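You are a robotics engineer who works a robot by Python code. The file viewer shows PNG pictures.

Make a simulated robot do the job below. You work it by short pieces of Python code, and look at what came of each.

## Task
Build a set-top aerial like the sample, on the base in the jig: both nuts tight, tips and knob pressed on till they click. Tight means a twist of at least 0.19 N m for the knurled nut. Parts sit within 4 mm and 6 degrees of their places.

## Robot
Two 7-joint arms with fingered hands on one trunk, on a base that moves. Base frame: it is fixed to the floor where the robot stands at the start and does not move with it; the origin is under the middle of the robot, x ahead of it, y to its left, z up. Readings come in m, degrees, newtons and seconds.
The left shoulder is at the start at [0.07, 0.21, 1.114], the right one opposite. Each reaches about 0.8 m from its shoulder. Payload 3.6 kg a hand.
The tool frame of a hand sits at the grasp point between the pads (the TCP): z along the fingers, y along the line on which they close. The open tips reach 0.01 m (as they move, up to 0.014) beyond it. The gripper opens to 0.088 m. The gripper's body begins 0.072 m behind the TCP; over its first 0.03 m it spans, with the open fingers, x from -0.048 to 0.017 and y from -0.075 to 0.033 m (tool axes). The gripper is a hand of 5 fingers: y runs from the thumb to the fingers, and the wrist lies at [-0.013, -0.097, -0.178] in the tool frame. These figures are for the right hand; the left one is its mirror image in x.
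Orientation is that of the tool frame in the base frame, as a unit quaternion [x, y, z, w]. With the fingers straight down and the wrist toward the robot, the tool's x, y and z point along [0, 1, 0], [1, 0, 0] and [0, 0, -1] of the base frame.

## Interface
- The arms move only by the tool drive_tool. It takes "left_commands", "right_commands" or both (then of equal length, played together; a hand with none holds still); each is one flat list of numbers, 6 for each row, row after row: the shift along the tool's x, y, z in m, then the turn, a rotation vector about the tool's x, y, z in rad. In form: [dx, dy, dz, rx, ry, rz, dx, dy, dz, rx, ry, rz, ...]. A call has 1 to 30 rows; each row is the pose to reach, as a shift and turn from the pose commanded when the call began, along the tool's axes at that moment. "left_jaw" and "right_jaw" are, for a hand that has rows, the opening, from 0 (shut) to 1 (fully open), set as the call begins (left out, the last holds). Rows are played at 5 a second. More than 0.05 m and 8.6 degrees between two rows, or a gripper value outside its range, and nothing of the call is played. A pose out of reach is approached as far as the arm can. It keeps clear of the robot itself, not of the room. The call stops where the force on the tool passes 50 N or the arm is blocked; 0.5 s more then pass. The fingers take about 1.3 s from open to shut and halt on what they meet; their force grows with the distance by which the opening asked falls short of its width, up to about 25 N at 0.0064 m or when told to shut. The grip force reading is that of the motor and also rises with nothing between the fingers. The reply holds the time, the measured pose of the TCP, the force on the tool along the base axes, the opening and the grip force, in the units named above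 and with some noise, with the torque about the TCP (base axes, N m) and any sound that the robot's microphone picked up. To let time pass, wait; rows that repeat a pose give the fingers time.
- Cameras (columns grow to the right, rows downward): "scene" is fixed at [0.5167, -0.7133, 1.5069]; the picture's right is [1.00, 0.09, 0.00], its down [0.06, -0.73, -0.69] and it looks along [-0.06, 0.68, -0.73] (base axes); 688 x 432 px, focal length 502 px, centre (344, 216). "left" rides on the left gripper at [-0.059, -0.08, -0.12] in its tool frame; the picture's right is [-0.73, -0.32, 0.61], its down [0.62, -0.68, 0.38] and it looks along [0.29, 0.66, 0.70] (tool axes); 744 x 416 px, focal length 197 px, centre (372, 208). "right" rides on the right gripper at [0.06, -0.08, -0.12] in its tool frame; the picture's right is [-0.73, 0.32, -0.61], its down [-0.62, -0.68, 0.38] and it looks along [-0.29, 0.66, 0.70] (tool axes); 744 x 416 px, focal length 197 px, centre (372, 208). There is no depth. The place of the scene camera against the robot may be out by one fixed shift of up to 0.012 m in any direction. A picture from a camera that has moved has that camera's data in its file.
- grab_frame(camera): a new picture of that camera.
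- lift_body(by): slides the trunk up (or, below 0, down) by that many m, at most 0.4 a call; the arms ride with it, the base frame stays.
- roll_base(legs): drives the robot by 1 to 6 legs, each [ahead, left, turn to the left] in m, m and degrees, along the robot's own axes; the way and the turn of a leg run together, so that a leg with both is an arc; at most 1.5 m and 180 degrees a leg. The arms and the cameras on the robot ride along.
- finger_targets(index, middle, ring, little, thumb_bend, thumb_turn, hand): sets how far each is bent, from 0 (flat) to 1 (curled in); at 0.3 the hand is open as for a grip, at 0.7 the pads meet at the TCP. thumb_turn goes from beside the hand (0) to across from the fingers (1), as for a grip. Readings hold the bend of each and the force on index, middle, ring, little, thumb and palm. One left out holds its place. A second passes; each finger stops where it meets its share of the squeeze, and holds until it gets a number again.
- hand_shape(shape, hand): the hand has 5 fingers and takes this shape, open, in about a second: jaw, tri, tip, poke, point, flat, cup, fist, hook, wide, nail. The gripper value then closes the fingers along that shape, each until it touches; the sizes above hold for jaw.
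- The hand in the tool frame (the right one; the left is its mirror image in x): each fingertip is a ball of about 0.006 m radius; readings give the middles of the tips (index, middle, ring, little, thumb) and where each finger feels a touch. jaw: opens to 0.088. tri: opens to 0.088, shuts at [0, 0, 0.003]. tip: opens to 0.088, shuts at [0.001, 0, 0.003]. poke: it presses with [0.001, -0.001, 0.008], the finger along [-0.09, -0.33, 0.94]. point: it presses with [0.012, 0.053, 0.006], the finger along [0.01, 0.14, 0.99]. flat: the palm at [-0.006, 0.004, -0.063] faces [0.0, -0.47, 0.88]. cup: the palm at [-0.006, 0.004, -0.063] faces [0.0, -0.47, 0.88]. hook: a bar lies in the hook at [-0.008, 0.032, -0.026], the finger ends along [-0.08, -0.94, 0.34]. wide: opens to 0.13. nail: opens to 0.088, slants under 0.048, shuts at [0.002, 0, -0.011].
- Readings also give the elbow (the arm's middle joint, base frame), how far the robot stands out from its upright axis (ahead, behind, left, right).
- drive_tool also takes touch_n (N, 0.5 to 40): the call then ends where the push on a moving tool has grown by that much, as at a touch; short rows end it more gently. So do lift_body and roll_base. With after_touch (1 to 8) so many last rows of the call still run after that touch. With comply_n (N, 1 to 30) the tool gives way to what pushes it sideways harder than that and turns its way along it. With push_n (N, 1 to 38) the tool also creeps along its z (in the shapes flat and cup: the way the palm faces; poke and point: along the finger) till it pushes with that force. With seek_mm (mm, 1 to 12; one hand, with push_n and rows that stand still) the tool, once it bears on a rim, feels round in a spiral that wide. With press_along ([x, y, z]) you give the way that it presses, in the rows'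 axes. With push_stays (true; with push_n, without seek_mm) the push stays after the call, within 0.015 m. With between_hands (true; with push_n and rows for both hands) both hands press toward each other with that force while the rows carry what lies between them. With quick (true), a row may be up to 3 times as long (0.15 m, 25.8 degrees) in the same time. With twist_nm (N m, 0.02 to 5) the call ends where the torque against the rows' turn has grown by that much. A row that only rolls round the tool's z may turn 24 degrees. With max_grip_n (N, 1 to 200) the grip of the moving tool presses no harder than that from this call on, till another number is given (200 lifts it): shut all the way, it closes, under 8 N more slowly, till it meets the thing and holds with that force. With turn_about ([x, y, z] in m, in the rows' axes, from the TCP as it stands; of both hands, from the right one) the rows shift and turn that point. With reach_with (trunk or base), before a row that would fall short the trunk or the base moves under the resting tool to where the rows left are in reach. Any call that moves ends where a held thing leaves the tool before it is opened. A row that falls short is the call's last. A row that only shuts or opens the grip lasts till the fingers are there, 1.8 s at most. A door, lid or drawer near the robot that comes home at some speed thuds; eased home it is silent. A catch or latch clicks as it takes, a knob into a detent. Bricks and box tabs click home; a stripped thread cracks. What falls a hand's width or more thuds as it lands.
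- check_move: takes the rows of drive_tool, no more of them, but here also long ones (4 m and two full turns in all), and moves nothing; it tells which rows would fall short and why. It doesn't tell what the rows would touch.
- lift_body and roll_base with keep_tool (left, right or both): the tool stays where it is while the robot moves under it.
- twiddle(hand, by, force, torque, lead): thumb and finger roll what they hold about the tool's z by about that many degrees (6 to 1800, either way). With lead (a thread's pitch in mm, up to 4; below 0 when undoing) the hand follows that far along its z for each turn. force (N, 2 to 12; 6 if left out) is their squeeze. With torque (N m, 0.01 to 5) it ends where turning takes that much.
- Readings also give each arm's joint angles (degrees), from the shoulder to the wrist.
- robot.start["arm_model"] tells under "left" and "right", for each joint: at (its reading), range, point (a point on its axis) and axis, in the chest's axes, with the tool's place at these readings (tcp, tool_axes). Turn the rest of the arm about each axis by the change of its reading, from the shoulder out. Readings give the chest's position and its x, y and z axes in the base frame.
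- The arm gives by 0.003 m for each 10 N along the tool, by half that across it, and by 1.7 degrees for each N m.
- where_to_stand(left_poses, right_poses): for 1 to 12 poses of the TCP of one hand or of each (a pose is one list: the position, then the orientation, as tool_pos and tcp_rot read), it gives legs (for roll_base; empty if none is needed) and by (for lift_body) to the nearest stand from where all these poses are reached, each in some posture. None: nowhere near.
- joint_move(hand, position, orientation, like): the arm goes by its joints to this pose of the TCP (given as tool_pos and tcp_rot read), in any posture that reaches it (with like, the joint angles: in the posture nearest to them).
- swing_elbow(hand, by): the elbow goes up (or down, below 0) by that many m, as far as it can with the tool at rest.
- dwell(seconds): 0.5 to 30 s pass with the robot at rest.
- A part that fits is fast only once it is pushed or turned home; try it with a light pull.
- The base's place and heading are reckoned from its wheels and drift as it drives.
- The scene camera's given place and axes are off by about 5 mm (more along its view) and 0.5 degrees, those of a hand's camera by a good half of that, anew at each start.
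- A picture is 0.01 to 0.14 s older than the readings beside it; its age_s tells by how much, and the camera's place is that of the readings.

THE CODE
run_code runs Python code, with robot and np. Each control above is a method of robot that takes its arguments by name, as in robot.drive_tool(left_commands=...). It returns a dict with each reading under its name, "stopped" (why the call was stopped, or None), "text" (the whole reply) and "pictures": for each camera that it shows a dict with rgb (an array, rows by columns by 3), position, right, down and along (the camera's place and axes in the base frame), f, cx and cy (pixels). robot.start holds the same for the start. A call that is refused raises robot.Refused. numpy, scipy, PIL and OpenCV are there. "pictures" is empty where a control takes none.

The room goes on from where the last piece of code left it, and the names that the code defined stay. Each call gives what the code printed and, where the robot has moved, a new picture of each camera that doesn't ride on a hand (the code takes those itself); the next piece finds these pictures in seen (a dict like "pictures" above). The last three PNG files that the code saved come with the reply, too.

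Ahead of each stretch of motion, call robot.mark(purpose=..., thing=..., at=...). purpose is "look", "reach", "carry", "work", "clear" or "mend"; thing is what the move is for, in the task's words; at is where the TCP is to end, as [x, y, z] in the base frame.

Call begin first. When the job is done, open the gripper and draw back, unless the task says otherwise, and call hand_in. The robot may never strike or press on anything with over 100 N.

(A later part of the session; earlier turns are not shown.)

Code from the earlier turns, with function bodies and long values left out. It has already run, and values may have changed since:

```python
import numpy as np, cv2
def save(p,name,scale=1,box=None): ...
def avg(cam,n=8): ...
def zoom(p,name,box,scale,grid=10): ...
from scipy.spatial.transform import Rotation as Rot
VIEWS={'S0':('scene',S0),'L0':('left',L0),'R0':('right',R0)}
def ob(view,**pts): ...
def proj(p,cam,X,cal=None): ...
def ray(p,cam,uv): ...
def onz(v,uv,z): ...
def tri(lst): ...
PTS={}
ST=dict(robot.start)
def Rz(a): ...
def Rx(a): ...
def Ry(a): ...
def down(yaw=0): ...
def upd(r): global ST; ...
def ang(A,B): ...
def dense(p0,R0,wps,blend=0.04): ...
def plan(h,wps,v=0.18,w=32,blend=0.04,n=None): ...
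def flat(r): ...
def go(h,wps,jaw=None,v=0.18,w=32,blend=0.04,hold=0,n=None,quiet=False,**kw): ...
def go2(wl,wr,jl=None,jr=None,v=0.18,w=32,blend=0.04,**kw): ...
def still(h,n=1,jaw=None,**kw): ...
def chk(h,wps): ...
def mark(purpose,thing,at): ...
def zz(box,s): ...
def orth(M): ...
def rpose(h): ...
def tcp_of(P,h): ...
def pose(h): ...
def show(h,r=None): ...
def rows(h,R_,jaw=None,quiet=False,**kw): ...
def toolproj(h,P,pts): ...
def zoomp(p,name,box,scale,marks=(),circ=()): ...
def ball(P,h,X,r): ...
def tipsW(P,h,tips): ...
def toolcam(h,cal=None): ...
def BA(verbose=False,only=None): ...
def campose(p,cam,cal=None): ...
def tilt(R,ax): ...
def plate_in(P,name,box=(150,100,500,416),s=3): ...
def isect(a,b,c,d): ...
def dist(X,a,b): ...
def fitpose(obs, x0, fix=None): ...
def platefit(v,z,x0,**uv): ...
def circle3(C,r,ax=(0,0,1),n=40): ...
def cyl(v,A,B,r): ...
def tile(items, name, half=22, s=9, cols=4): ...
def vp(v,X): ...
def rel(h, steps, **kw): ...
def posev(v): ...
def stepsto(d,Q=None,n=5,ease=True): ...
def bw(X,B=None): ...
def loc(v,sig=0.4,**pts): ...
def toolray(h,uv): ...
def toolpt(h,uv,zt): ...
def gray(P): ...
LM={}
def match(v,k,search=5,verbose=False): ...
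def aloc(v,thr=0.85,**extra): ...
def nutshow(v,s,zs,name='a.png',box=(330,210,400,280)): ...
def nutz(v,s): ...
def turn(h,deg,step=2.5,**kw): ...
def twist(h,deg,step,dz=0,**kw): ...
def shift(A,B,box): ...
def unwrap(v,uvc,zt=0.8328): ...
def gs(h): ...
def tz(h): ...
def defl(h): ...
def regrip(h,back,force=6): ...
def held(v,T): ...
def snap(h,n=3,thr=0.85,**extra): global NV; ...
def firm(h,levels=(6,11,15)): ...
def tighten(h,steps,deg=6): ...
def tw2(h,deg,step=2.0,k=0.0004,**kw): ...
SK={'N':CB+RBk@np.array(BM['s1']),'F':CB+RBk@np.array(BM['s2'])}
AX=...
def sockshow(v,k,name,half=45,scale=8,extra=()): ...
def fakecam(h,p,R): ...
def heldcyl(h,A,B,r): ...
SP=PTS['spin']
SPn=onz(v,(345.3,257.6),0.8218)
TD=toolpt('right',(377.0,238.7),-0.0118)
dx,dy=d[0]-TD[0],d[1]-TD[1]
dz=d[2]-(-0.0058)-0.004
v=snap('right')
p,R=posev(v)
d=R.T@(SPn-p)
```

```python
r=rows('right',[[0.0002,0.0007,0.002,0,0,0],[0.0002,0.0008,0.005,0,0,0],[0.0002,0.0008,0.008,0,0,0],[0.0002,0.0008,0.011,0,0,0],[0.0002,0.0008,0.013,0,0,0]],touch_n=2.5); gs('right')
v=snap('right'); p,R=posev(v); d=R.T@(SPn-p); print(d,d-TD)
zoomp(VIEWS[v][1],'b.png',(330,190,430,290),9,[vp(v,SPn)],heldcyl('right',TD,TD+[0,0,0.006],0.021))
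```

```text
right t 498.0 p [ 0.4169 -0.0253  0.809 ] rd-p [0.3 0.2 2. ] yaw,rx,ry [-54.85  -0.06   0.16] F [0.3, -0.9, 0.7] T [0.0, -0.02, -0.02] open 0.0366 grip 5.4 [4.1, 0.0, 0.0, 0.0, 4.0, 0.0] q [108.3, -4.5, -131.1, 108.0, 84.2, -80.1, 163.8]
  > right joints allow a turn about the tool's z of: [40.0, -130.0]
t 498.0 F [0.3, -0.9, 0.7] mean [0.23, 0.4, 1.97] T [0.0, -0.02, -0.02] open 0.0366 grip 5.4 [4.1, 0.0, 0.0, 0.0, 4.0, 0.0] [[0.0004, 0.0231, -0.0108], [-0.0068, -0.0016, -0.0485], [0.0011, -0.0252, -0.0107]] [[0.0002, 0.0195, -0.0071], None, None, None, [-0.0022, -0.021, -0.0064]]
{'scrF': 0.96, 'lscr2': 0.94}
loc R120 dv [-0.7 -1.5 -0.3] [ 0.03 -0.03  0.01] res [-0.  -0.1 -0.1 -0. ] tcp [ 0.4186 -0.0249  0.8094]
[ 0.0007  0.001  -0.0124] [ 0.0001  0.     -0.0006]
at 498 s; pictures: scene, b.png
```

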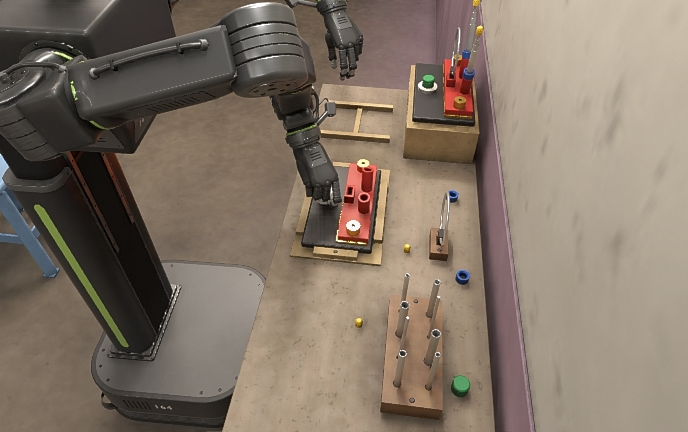

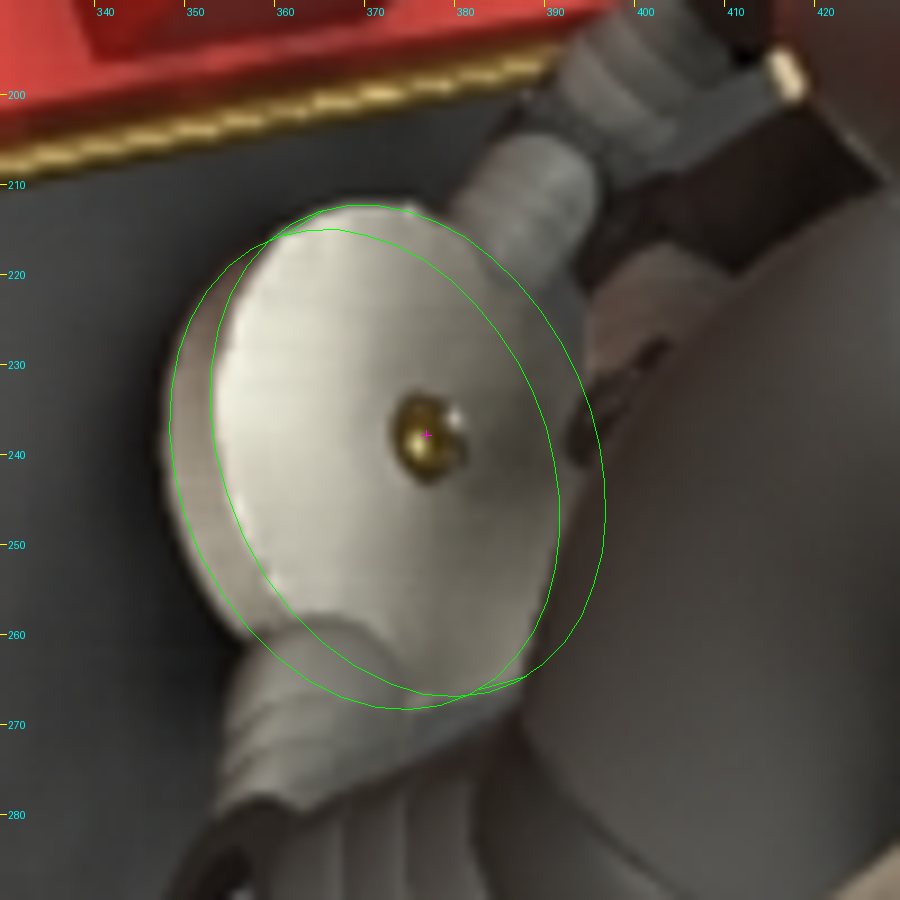

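```python
r=rows('right',[[0,0,0.004,0,0,0],[0,0,0.008,0,0,0],[0,0,0.012,0,0,0],[0,0,0.0145,0,0,0],[0,0,0.0165,0,0,0]],touch_n=2.5); gs('right')
v=snap('right'); p,R=posev(v); d=R.T@(SPn-p); print(d,d-TD)
zoomp(VIEWS[v][1],'b.png',(330,180,430,280),9,[vp(v,SPn)],cyl(v,[SPn[0],SPn[1],0.806],[SPn[0],SPn[1],0.80],0.021))
zoom(avg('scene',3),'a.png',(290,160,370,240),10)
```

```text
right t 499.6 p [ 0.416  -0.0267  0.7964] rd-p [0.4 0.7 0.9] yaw,rx,ry [-54.86   0.     0.06] F [0.6, 0.4, -0.4] T [-0.01, 0.0, -0.02] open 0.0356 grip 5.3 [4.2, 0.0, 0.1, 0.1, 4.1, 0.1] q [105.7, -4.3, -131.3, 107.0, 82.2, -80.7, 164.4]
STOPPED stopped in row 5 (right hand): the force on the tool changed by as much as was asked; the commanded pose now lies on the row's line, as far along as the tool got
  > right joints allow a turn about the tool's z of: [40.0, -130.0]
  > stopped in row 5 (right hand): the force on the tool changed by as much as was asked; the commanded pose now lies on the row's line, as far along as the tool got
t 499.6 F [0.6, 0.4, -0.4] mean [0.23, 0.4, 1.97] T [-0.01, 0.0, -0.02] open 0.0356 grip 5.3 [4.2, 0.0, 0.1, 0.1, 4.1, 0.1] [[0.0009, 0.0237, -0.0109], [-0.0068, -0.0016, -0.0485], [0.0011, -0.0252, -0.0107]] [[-0.0006, 0.0204, -0.0076], None, None, None, [-0.0015, -0.02, -0.0061]]
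{'lscr2': 0.94}
loc R121 dv [-1.7 -0.8 -1. ] [ 0.06 -0.07 -0.04] res [-0.3 -0.1] tcp [ 0.4174 -0.0249  0.7963]
[ 0.0017  0.0016 -0.0255] [ 0.0011  0.0006 -0.0137]
at 500 s; pictures: scene, b.png, a.png
```

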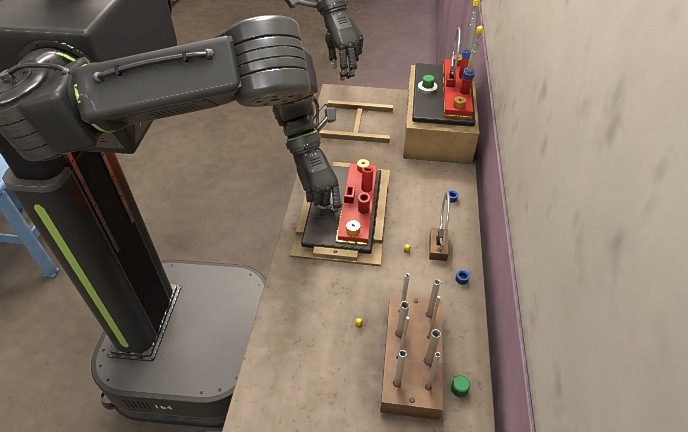

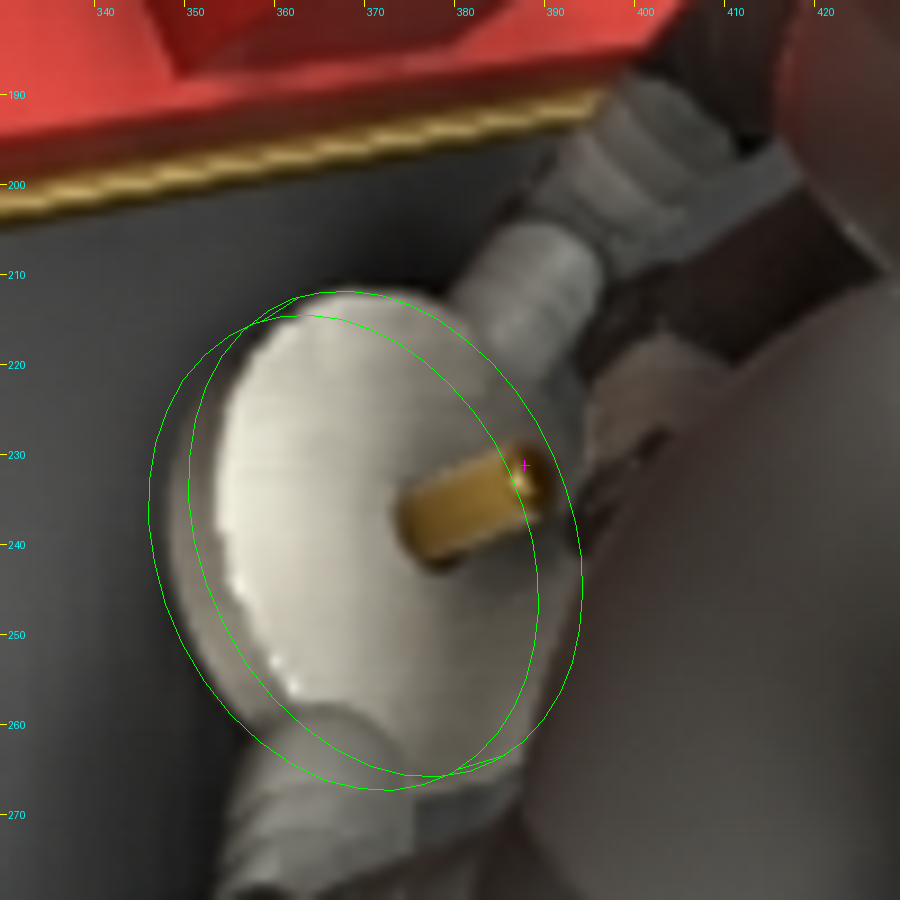

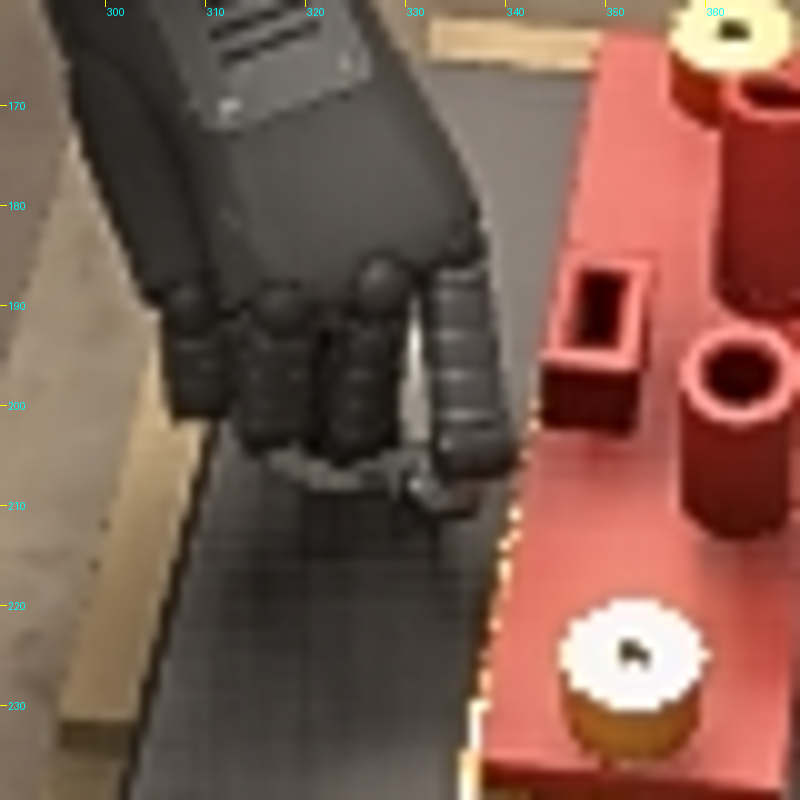

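```python
mark('clear','dial',[0.42,-0.04,0.90])
r=rows('right',[[0,0,0,0,0,0],[0,0,0,0,0,0],[0,0,-0.003,0,0,0],[0,0,-0.014,0,0,0],[0,0,-0.035,0,0,0],[0,0,-0.06,0,0,0],[0,0,-0.08,0,0,0],[0,0,-0.09,0,0,0]],jaw=0.047/0.088)
v=snap('right'); save(VIEWS[v][1],'a.png',2)
zoomp(VIEWS[v][1],'b.png',(290,220,370,300),10,[vp(v,SPn)],cyl(v,[SPn[0],SPn[1],0.806],[SPn[0],SPn[1],0.80],0.021))
```

```text
right t 502.6 p [ 0.4166 -0.0254  0.885 ] rd-p [1.2 0.5 0.8] yaw,rx,ry [-54.84  -0.06   0.11] F [0.2, 0.4, 0.3] T [0.0, 0.02, 0.0] open 0.0465 grip 0.1 [0.1, 0.0, 0.0, 0.0, 0.1, 0.0] q [120.5, -1.9, -126.6, 112.3, 93.9, -80.8, 158.4]
  > right joints allow a turn about the tool's z of: [60.0, -120.0]
{'scrF': 0.97, 'lscr': 0.92, 'lscr2': 0.95, 'rs1': 0.94}
loc R122 dv [-1.1 -1.2 -0.5] [ 0.02 -0.06  0.05] res [-0.1 -0.1  0.2 -0.1 -0.2 -0.1 -0.1  0.3] tcp [ 0.4181 -0.0244  0.8851]
at 503 s; pictures: scene, a.png, b.png
```

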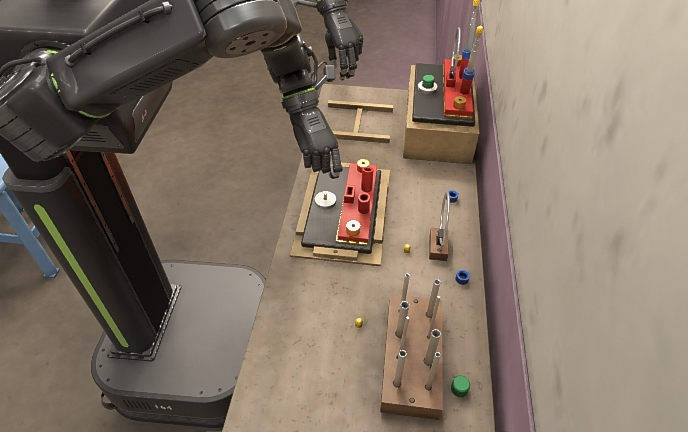

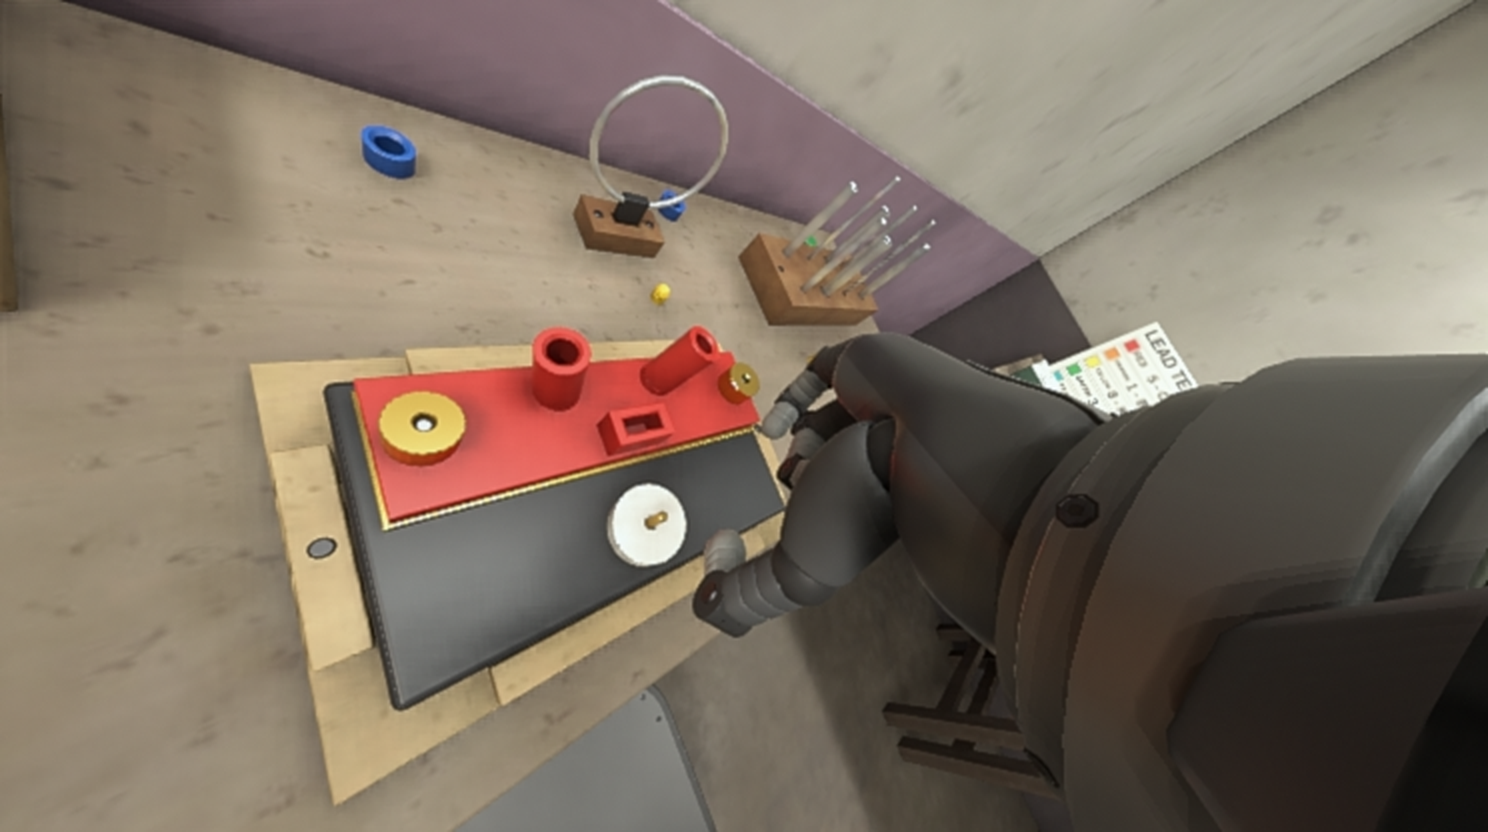

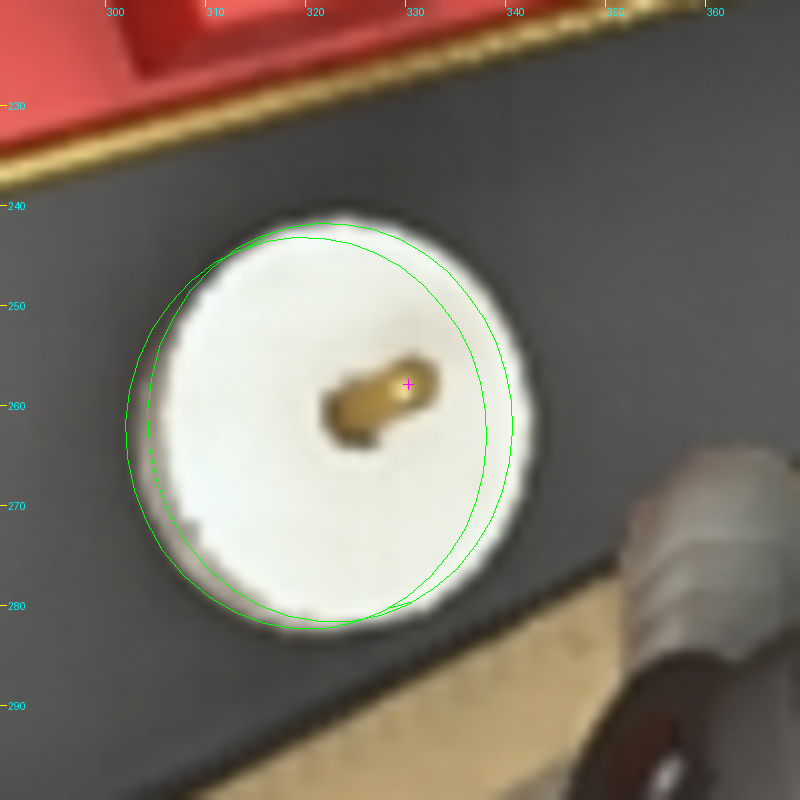

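```python
mark('reach','thickest tube',PTS['C'])
r=upd(robot.hand_shape(shape='tip',hand='right')); print(ST['right_fingertips'],ST['right_bend'])
VIEWS['S13']=('scene',avg('scene',6)); vl=snap('left',6); vr=snap('right')
pH,RH=posev(vr)
tips=np.array(ST['right_fingertips']); W=pH+tips@RH.T
zoomp(VIEWS['S13'][1],'a.png',(285,105,365,195),11,vp('S13',W))
c=vp(vl,pH+RH@[0,0,-0.03]); print(c)
zoomp(VIEWS[vl][1],'b.png',(int(c[0]-50),max(0,int(c[1]-50)),int(c[0]+50),int(c[1]+50)),10,vp(vl,W))
zoomp(VIEWS[vr][1],'c.png',(330,150,480,330),6,vp(vr,W))
```

```text
[[-0.0002, 0.0485, 0.0018], [-0.0075, -0.0033, -0.0397], [-0.0208, -0.0057, -0.0468], [-0.0299, -0.007, -0.0522], [0.0003, -0.0495, 0.0018]] [0.32, 0.93, 0.95, 0.96, 0.35, 0.97]
{'scrF': 0.9}
loc L123 dv [-0.1  0.2  0.1] [-0.01 -0.01  0.  ] res [-0.  0.] tcp [0.4197 0.261  0.9201]
{'scrF': 0.97, 'lscr': 0.9, 'lscr2': 0.95, 'rs1': 0.95}
loc R124 dv [-1.2 -1.3 -0.5] [ 0.01 -0.06  0.05] res [-0.1 -0.1 -0.1  0.1  0.  -0.2 -0.   0.2] tcp [ 0.4181 -0.0247  0.885 ]
[411.1405  29.6405]
at 504 s; pictures: scene, a.png, b.png, c.png
```

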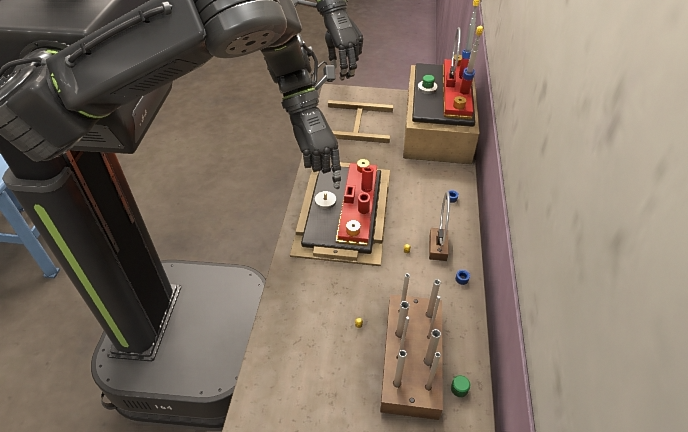

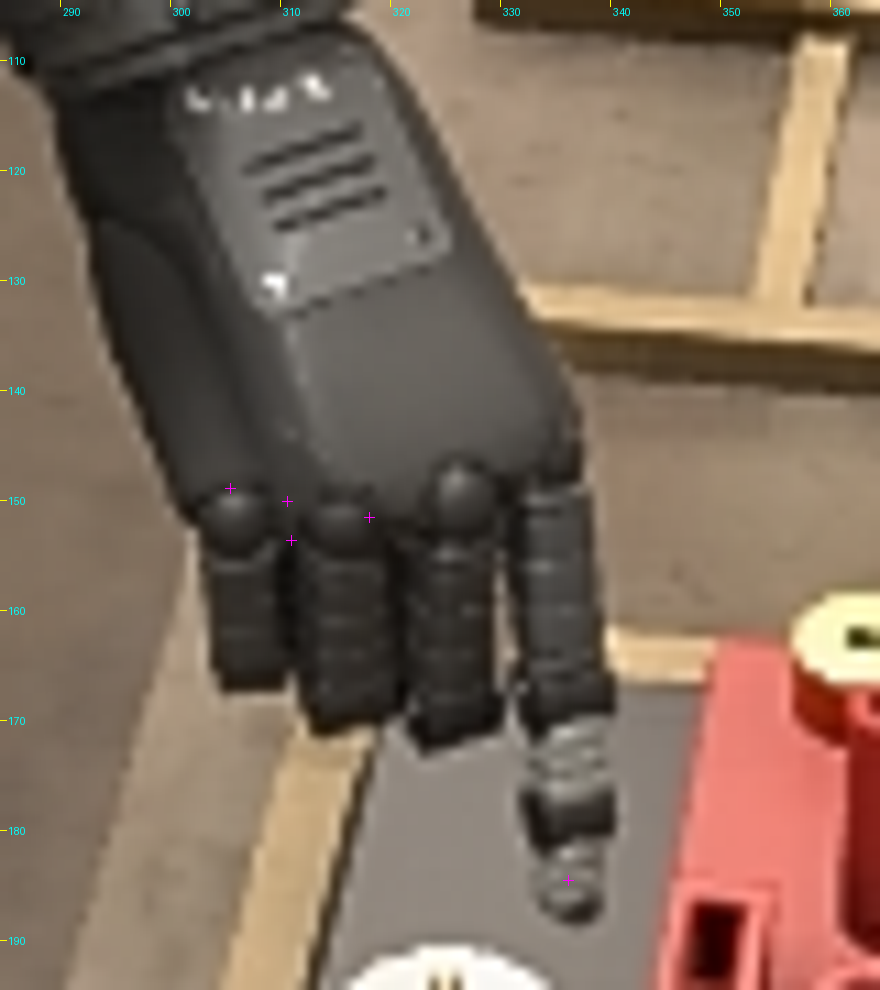

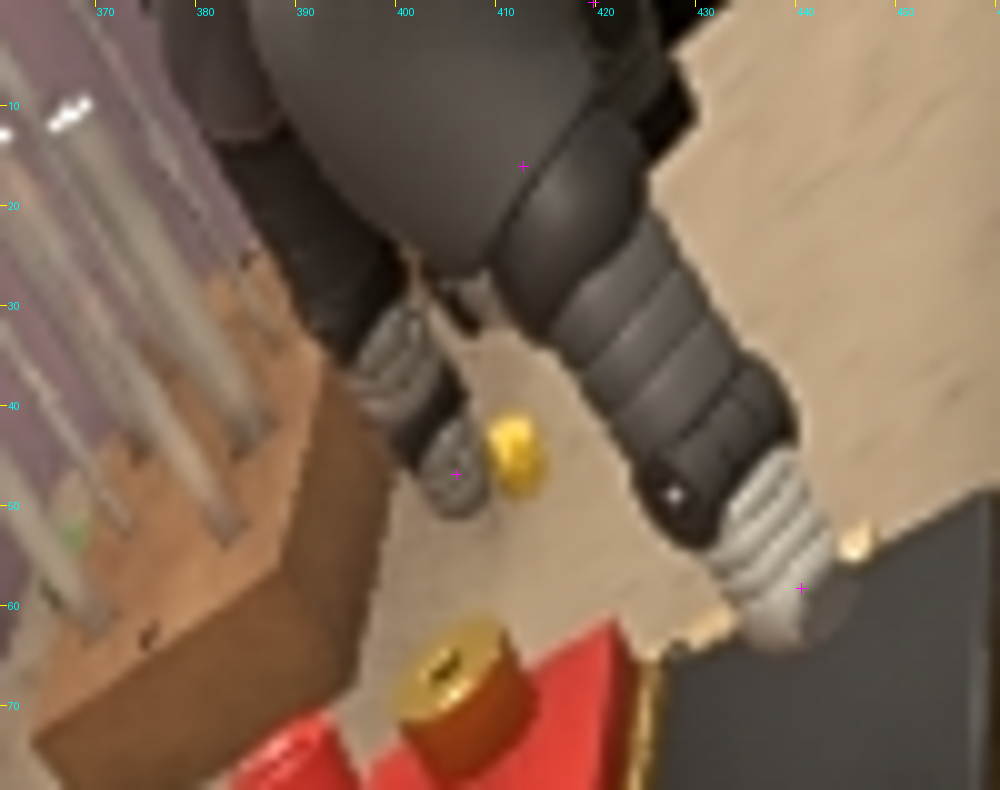

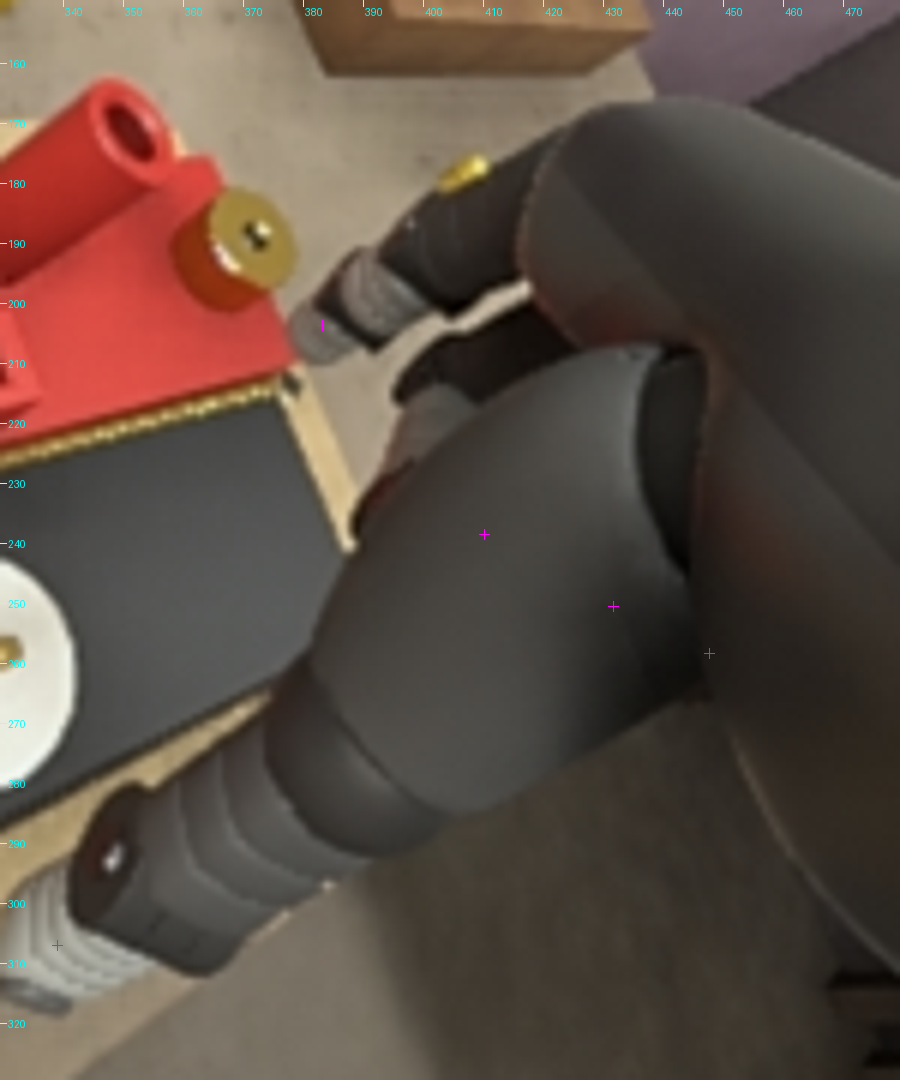

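```python
def totool(X): return RH.T@(X-pH)
def raytool(v,uv):
    cam,P=VIEWS[v]; o,d=ray(P,cam,uv); return totool(o),RH.T@d
print('midPIP',totool(tri([('S13',(326,169)),(vr,(402,213))])))
print('idxPIP',totool(tri([('S13',(336,168.5)),(vr,(400,193))])), totool(tri([('S13',(336,168.5)),(vl,(396,30))])))
print('idxDIP',totool(tri([('S13',(336.3,178.5)),(vr,(388,201))])))
print('thIP',totool(tri([(vl,(432,45)),(vr,(356,296))])),'thMCP',totool(tri([(vl,(417,22)),(vr,(389,278))])))
for nm,uv in [('midMCP',(326.5,150)),('ringMCP',(316,152)),('litMCP',(306,152)),('midPIP',(326,169)),('ringPIP',(316.5,168)),('litPIP',(307.5,164))]:
    o,d=raytool('S13',uv); print(nm,[np.round(o+d*(y-o[1])/d[1],4).tolist() for y in (0.01,0.02,0.03)])
o,d=raytool(vr,(395,234)); print('midDIP',o+d*(-0.008-o[0])/d[0])
```

```text
midPIP [-0.0077  0.0276 -0.0234]
idxPIP [ 0.0045  0.0392 -0.0282] [ 0.0037  0.0406 -0.0298]
idxDIP [ 0.0022  0.0437 -0.0091]
thIP [ 0.0023 -0.0447 -0.017 ] thMCP [ 0.005  -0.0391 -0.0459]
midMCP [[0.0015, 0.01, -0.0501], [-0.0037, 0.02, -0.0594], [-0.0089, 0.03, -0.0687]]
ringMCP [[-0.0191, 0.01, -0.0541], [-0.024, 0.02, -0.0633], [-0.0289, 0.03, -0.0725]]
litMCP [[-0.038, 0.01, -0.062], [-0.0426, 0.02, -0.071], [-0.0472, 0.03, -0.0801]]
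midPIP [[-0.0006, 0.01, -0.0069], [-0.0058, 0.02, -0.0168], [-0.011, 0.03, -0.0268]]
ringPIP [[-0.0196, 0.01, -0.0176], [-0.0245, 0.02, -0.0274], [-0.0294, 0.03, -0.0372]]
litPIP [[-0.0367, 0.01, -0.0344], [-0.0413, 0.02, -0.0439], [-0.0459, 0.03, -0.0535]]
midDIP [-0.008  0.009 -0.02 ]
at 504 s; pictures: none, as the robot has not moved
```

```python
def handcaps(o,h='right'):
    ch=[([(-0.007,0.026,-0.065),(-0.008,0.026,-0.023),(-0.008,0.007,-0.023),(-0.0075,-0.003,-0.04)],0.0078,'mid'),
        ([(-0.025,0.022,-0.065),(-0.025,0.022,-0.029),(-0.023,0.003,-0.03),(-0.021,-0.006,-0.047)],0.0078,'ring'),
        ([(-0.041,0.017,-0.068),(-0.039,0.015,-0.039),(-0.034,0,-0.038),(-0.03,-0.007,-0.052)],0.007,'lit'),
        ([(0.009,0.024,-0.066),(0.005,0.028+o*0.14,-0.026),(0.002,0.016+o*0.32,-0.009),(0,o/2+0.006,0.003)],0.0075,'idx'),
        ([(0.005,-0.033,-0.045),(0.002,-0.02-o*0.3,-0.015),(0,-o/2-0.006,0.003)],0.009,'th'),
        ([(0.004,-0.035,-0.055),(0.0,-0.04,-0.09)],0.018,'thenar'),
        ([(-0.03,0.01,-0.08),(-0.028,-0.05,-0.11),(-0.013,-0.097,-0.178)],0.022,'palm'),([(0.0,0.01,-0.08),(-0.005,-0.05,-0.11),(-0.013,-0.097,-0.178)],0.022,'palm2'),
        ([(0.06,-0.08,-0.12),(0.065,-0.09,-0.13)],0.03,'cam')]
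    out=[]
    for pts,r,nm in ch:
        pts=np.array(pts,float)
        if h=='left': pts[:,0]*=-1
        for a,b in zip(pts[:-1],pts[1:]):
            for u in np.linspace(0,1,8): out.append((a+(b-a)*u,r,nm))
    return np.array([x[0] for x in out]),np.array([x[1] for x in out]),[x[2] for x in out]
def clearance(p,R,o,obst,h='right'):
    X,r,nm=handcaps(o,h); X=p+X@R.T; res=[]
    for k,(A,B,rr) in obst.items():
        A=np.array(A);B=np.array(B); t=np.clip((X-A)@(B-A)/((B-A)@(B-A)),0,1); d=np.linalg.norm(X-(A+t[:,None]*(B-A)),axis=1)-r-rr
        i=np.argmin(d); res.append((round(d[i]*1000,1),k,nm[i]))
    return sorted(res)
TR=dict(C=.006,F=.006,B=.0047,G=.0047,A=.0034,H=.0034,D=.002,E=.002)
def rack(excl): return {k:(PTS[k]-[0,0,TR[k]*0.5],np.array([PTS[k][0],PTS[k][1],0.81]),TR[k]) for k in TR if k not in excl}
def gpose(yaw,al): return down(yaw)@Ry(-al)   # al>0: little-finger side up
print(gpose(0,20).T@[0,0,-1])
for k,ex in (('C','C'),('G','CG'),('A','CGA'),('F','CGAEF'),('B','CGAEFB')):
    print(k)
    for al in (0,10,20,30):
        print('  al',al,[(yw,clearance(PTS[k]-[0,0,0.007]-gpose(yw,al)@[0,0,0.003],gpose(yw,al),TR[k]*2+0.012,rack(ex))[0]) for yw in (-15,0,15,30,45)])
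```

```text
[0.342  0.     0.9397]
C
  al 0 [(-15, (np.float64(-4.5), 'E', 'lit')), (0, (np.float64(-1.9), 'E', 'lit')), (15, (np.float64(2.7), 'E', 'lit')), (30, (np.float64(3.1), 'D', 'ring')), (45, (np.float64(0.1), 'D', 'ring'))]
  al 10 [(-15, (np.float64(2.1), 'D', 'idx')), (0, (np.float64(7.1), 'D', 'mid')), (15, (np.float64(8.8), 'D', 'ring')), (30, (np.float64(4.5), 'D', 'ring')), (45, (np.float64(5.5), 'D', 'ring'))]
  al 20 [(-15, (np.float64(4.1), 'D', 'idx')), (0, (np.float64(8.0), 'D', 'mid')), (15, (np.float64(8.7), 'D', 'ring')), (30, (np.float64(8.3), 'D', 'ring')), (45, (np.float64(2.3), 'A', 'idx'))]
  al 30 [(-15, (np.float64(6.5), 'D', 'idx')), (0, (np.float64(10.1), 'D', 'mid')), (15, (np.float64(11.0), 'D', 'ring')), (30, (np.float64(4.7), 'A', 'idx')), (45, (np.float64(-3.1), 'A', 'idx'))]
G
  al 0 [(-15, (np.float64(7.5), 'H', 'idx')), (0, (np.float64(8.3), 'H', 'idx')), (15, (np.float64(9.7), 'H', 'mid')), (30, (np.float64(11.7), 'H', 'mid')), (45, (np.float64(10.2), 'H', 'ring'))]
  al 10 [(-15, (np.float64(6.3), 'H', 'idx')), (0, (np.float64(9.3), 'H', 'idx')), (15, (np.float64(11.9), 'H', 'mid')), (30, (np.float64(12.2), 'E', 'idx')), (45, (np.float64(4.3), 'E', 'idx'))]
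  al 20 [(-15, (np.float64(5.6), 'H', 'idx')), (0, (np.float64(10.5), 'H', 'idx')), (15, (np.float64(13.7), 'E', 'idx')), (30, (np.float64(5.5), 'E', 'idx')), (45, (np.float64(-1.7), 'E', 'idx'))]
  al 30 [(-15, (np.float64(5.6), 'H', 'idx')), (0, (np.float64(11.9), 'H', 'idx')), (15, (np.float64(8.0), 'E', 'idx')), (30, (np.float64(-0.6), 'E', 'idx')), (45, (np.float64(-6.8), 'E', 'idx'))]
A
  al 0 [(-15, (np.float64(14.6), 'B', 'idx')), (0, (np.float64(14.4), 'B', 'idx')), (15, (np.float64(16.3), 'B', 'idx')), (30, (np.float64(19.5), 'B', 'idx')), (45, (np.float64(23.1), 'B', 'idx'))]
  al 10 [(-15, (np.float64(13.8), 'B', 'idx')), (0, (np.float64(14.5), 'B', 'idx')), (15, (np.float64(16.8), 'B', 'idx')), (30, (np.float64(19.8), 'B', 'idx')), (45, (np.float64(23.1), 'B', 'idx'))]
  al 20 [(-15, (np.float64(13.0), 'B', 'idx')), (0, (np.float64(14.5), 'B', 'idx')), (15, (np.float64(17.1), 'B', 'idx')), (30, (np.float64(19.8), 'B', 'idx')), (45, (np.float64(23.1), 'B', 'idx'))]
  al 30 [(-15, (np.float64(12.1), 'B', 'idx')), (0, (np.float64(14.4), 'B', 'idx')), (15, (np.float64(17.2), 'B', 'idx')), (30, (np.float64(19.8), 'B', 'idx')), (45, (np.float64(23.1), 'B', 'idx'))]
F
  al 0 [(-15, (np.float64(7.9), 'H', 'ring')), (0, (np.float64(10.0), 'H', 'ring')), (15, (np.float64(13.0), 'H', 'lit')), (30, (np.float64(17.9), 'H', 'ring')), (45, (np.float64(10.6), 'D', 'idx'))]
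  al 10 [(-15, (np.float64(14.9), 'H', 'ring')), (0, (np.float64(16.9), 'H', 'ring')), (15, (np.float64(18.9), 'H', 'ring')), (30, (np.float64(11.2), 'D', 'idx')), (45, (np.float64(3.6), 'D', 'idx'))]
  al 20 [(-15, (np.float64(12.8), 'D', 'thenar')), (0, (np.float64(18.5), 'D', 'palm2')), (15, (np.float64(12.6), 'D', 'idx')), (30, (np.float64(4.4), 'D', 'idx')), (45, (np.float64(-4.1), 'D', 'idx'))]
  al 30 [(-15, (np.float64(8.3), 'D', 'thenar')), (0, (np.float64(11.9), 'D', 'palm2')), (15, (np.float64(8.2), 'D', 'idx')), (30, (np.float64(-0.6), 'D', 'idx')), (45, (np.float64(-7.0), 'D', 'idx'))]
B
  al 0 [(-15, (np.float64(4.0), 'D', 'lit')), (0, (np.float64(5.6), 'D', 'lit')), (15, (np.float64(10.0), 'D', 'lit')), (30, (np.float64(17.4), 'D', 'lit')), (45, (np.float64(19.9), 'D', 'th'))]
  al 10 [(-15, (np.float64(12.9), 'D', 'lit')), (0, (np.float64(14.6), 'D', 'lit')), (15, (np.float64(16.9), 'D', 'lit')), (30, (np.float64(21.5), 'D', 'lit')), (45, (np.float64(21.3), 'D', 'th'))]
  al 20 [(-15, (np.float64(21.8), 'D', 'lit')), (0, (np.float64(23.4), 'D', 'lit')), (15, (np.float64(24.5), 'D', 'lit')), (30, (np.float64(25.4), 'D', 'th')), (45, (np.float64(21.3), 'D', 'th'))]
  al 30 [(-15, (np.float64(29.4), 'D', 'ring')), (0, (np.float64(31.3), 'D', 'ring')), (15, (np.float64(29.7), 'D', 'th')), (30, (np.float64(25.4), 'D', 'th')), (45, (np.float64(21.3), 'D', 'th'))]
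at 504 s; pictures: none, as the robot has not moved
```

```python
def align(a,b):
    a=np.array(a,float)/np.linalg.norm(a); b=np.array(b,float)/np.linalg.norm(b); c=np.cross(a,b); s_=np.linalg.norm(c)
    return np.eye(3) if s_<1e-9 else Rot.from_rotvec(c/s_*np.arctan2(s_,a@b)).as_matrix()
Z=np.array([0,0,1.])
G0=gpose(12,10)
for k in 'FN':
    SK[k][2]=0.859
    for yw in (12,-5):
        Rk=align(Z,AX[k])@gpose(yw,10)
        r=robot.check_move(right_commands=flat([np.r_[RH.T@(p_-pH),Rot.from_matrix(RH.T@R_).as_rotvec()] for p_,R_ in [(np.array([0.5,-0.2,0.98]),gpose(-10,5)),(PTS['C']+[0,0,0.05],G0),(PTS['C'],G0),(PTS['C']+[0,0,0.05],G0),(SK[k]+AX[k]*0.24,Rk),(SK[k]+AX[k]*0.06,Rk)]]))
        print(k,yw,r['text'].split('\n')[0])
```

```text
F 12 every row is in reach
F -5 every row is in reach
N 12 every row is in reach
N -5 every row is in reach
at 504 s; pictures: scene
```

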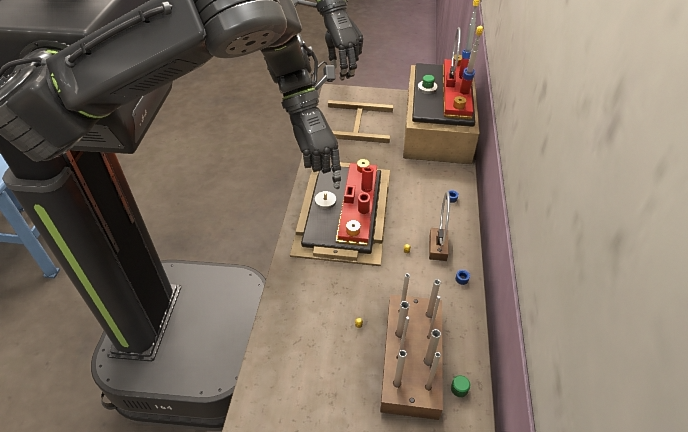

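```python
C=PTS['C']
r=go('right',[(np.array([0.435,-0.075,0.94]),gpose(-42,2)),(np.array([0.53,-0.27,0.965]),gpose(5,9)),(np.array([C[0],C[1],0.94]),G0)],jaw=0.024/0.088,w=36)
v=snap('right'); p,R=posev(v); save(VIEWS[v][1],'a.png',2); print(ST['right_fingertips'])
def rackshow(v,ks,box,name='b.png',scale=8):
    cur=[]
    for k in ks: cur+=cyl(v,PTS[k],[PTS[k][0],PTS[k][1],0.814],TR[k])
    zoomp(VIEWS[v][1],name,box,scale,[],cur)
rackshow(v,'ABCDEFGH',(280,170,410,300))
```

```text
right t 506.8 p [ 0.5664 -0.3129  0.9406] rd-p [1.8 0.3 1. ] yaw,rx,ry [11.93 -9.93 -2.34] F [0.0, -0.1, -0.6] T [-0.03, -0.02, -0.01] open 0.0224 grip 0.1 [0.1, 0.1, 0.1, 0.1, 0.1, 0.0] q [116.8, 62.0, -123.3, 105.3, 68.5, -50.9, 37.6]
  > right joints allow a turn about the tool's z of: [80.0, -90.0]
{'lscr': 0.89, 'lscr2': 0.93, 'rs1': 0.98}
loc R125 dv [ 0.4 -1.5  0. ] [0.06 0.02 0.02] res [-0.4 -0.3  0.2  0.1  0.2 -0.1] tcp [ 0.5676 -0.3119  0.9413]
[[0.0006, 0.0178, 0.0035], [-0.0075, -0.0033, -0.0397], [-0.0211, -0.0056, -0.0451], [-0.0307, -0.007, -0.0518], [-0.0005, -0.0184, 0.0031]]
at 507 s; pictures: scene, a.png, b.png
```

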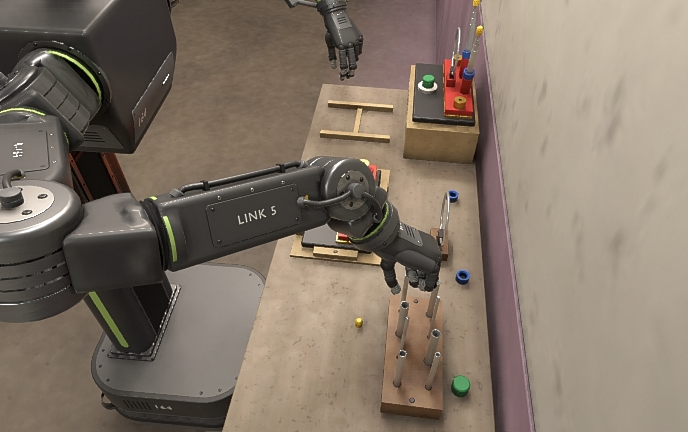

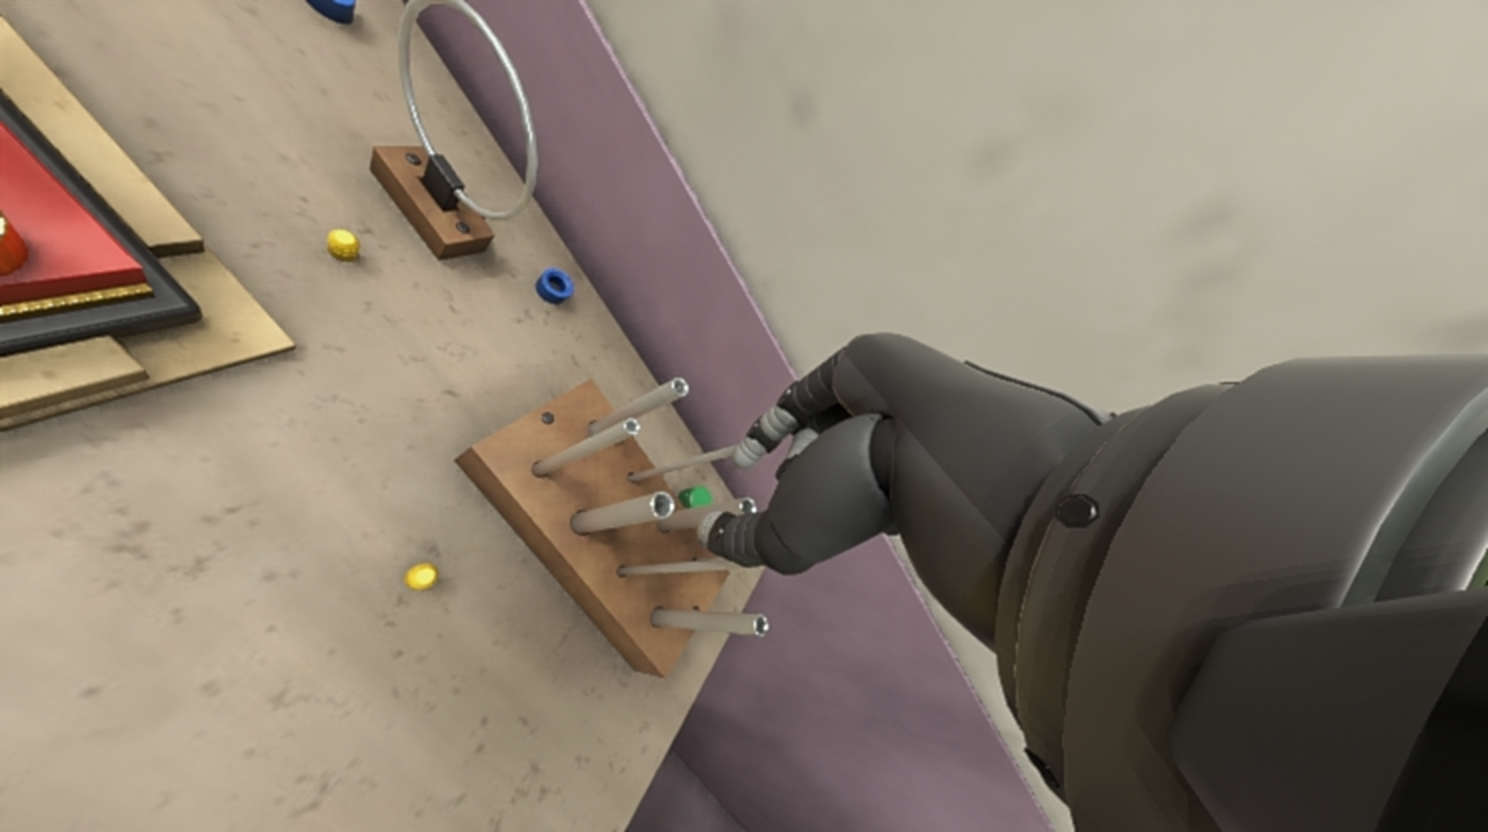

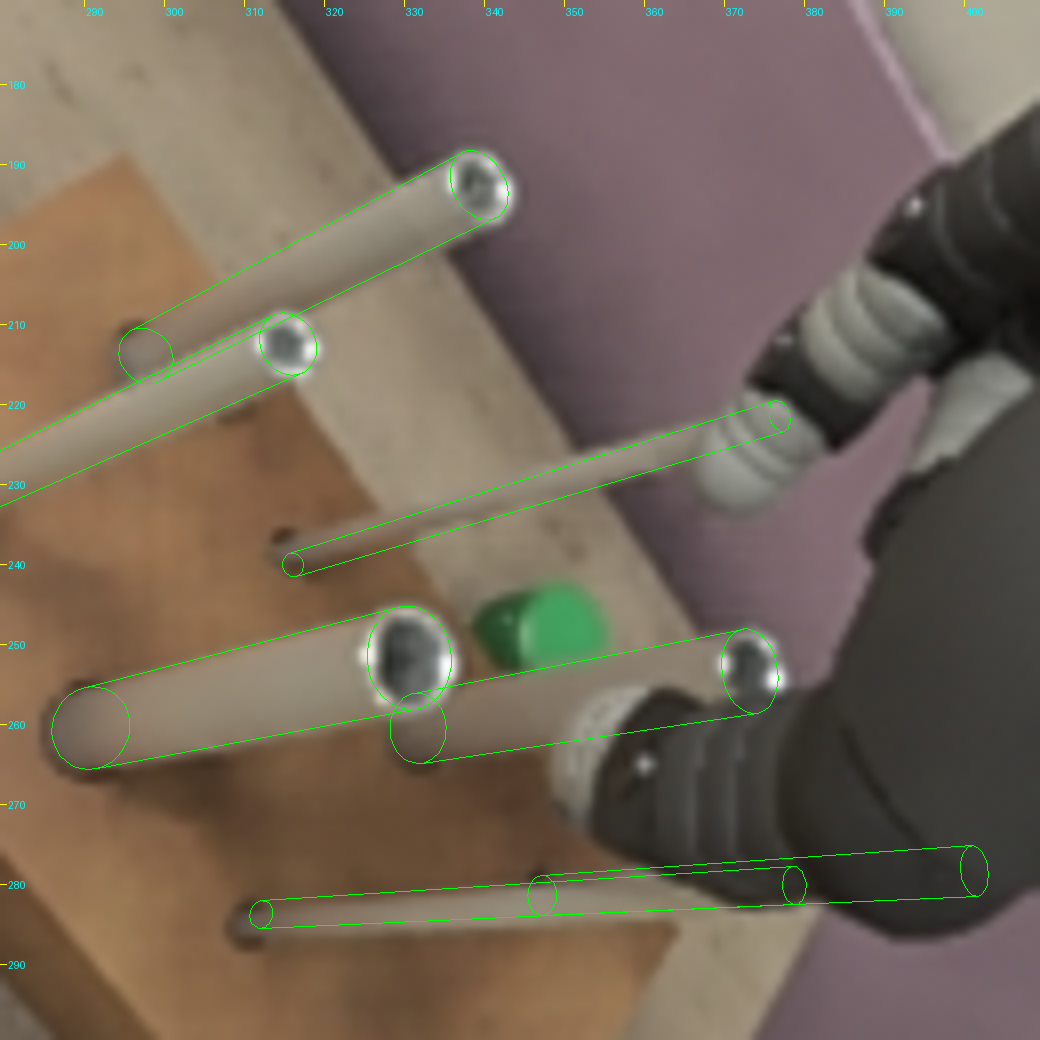

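```python
PIN=np.array([-0.0003,0.001,0.003])
def aim(v,X,T=PIN):
    p,R=posev(v); return R.T@(np.array(X)-p)-T
def slide(h,d,n,lead=None,**kw):
    # eased straight move by tool shift d; 'lead' (tool shift, part of d) is done in the first half
    d=np.array(d,float); lead=np.zeros(3) if lead is None else np.array(lead,float)
    u=np.arange(1,n+1)/n; e=u*u*(3-2*u) if n>2 else u
    return rows(h,[list((d-lead)*k+lead*min(1,2*t))+[0,0,0] for k,t in zip(e,u)],**kw)
def lat(d,a): a=np.array(a)/np.linalg.norm(a); return d-a*(d@a)
d=aim(v,C-[0,0,0.007]); up=R.T@Z; print(d,lat(d,up))
mark('reach','thickest tube',C-[0,0,0.004])
r=slide('right',d,6,lat(d,up))
v=snap('right'); p,R=posev(v); print(aim(v,C-[0,0,0.007])); gs('right')
rackshow(v,'ABCDEFGH',(320,190,420,290))
```

```text
[ 0.0103 -0.0016  0.0508] [ 0.0012 -0.0013 -0.0002]
right t 509.1 p [ 0.5646 -0.3108  0.8887] rd-p [0.5 0.1 1.2] yaw,rx,ry [12.01 -9.87 -2.18] F [0.4, 0.1, 0.4] T [0.0, -0.02, 0.03] open 0.0224 grip 0.0 [0.1, 0.1, 0.0, 0.1, 0.0, 0.0] q [108.4, 62.2, -121.8, 105.4, 60.3, -47.6, 42.8]
  > right joints allow a turn about the tool's z of: [90.0, -100.0]
{'lscr': 0.93, 'lscr2': 0.94, 'rs1': 0.98}
loc R126 dv [ 0.5 -0.5  0.3] [0.01 0.03 0.01] res [ 0.1 -0.3 -0.   0.2  0.  -0. ] tcp [ 0.5653 -0.3108  0.8891]
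[-0.0004  0.0007 -0.0003]
t 509.1 F [0.4, 0.1, 0.4] mean [0.23, 0.4, 1.97] T [0.0, -0.02, 0.03] open 0.0224 grip 0.0 [0.1, 0.1, 0.0, 0.1, 0.0, 0.0] [[0.0006, 0.0178, 0.0035], [-0.0075, -0.0033, -0.0397], [-0.0005, -0.0184, 0.0031]] [[-0.0006, 0.0204, -0.0076], None, None, None, [-0.0015, -0.02, -0.0061]]
at 509 s; pictures: scene, b.png
```

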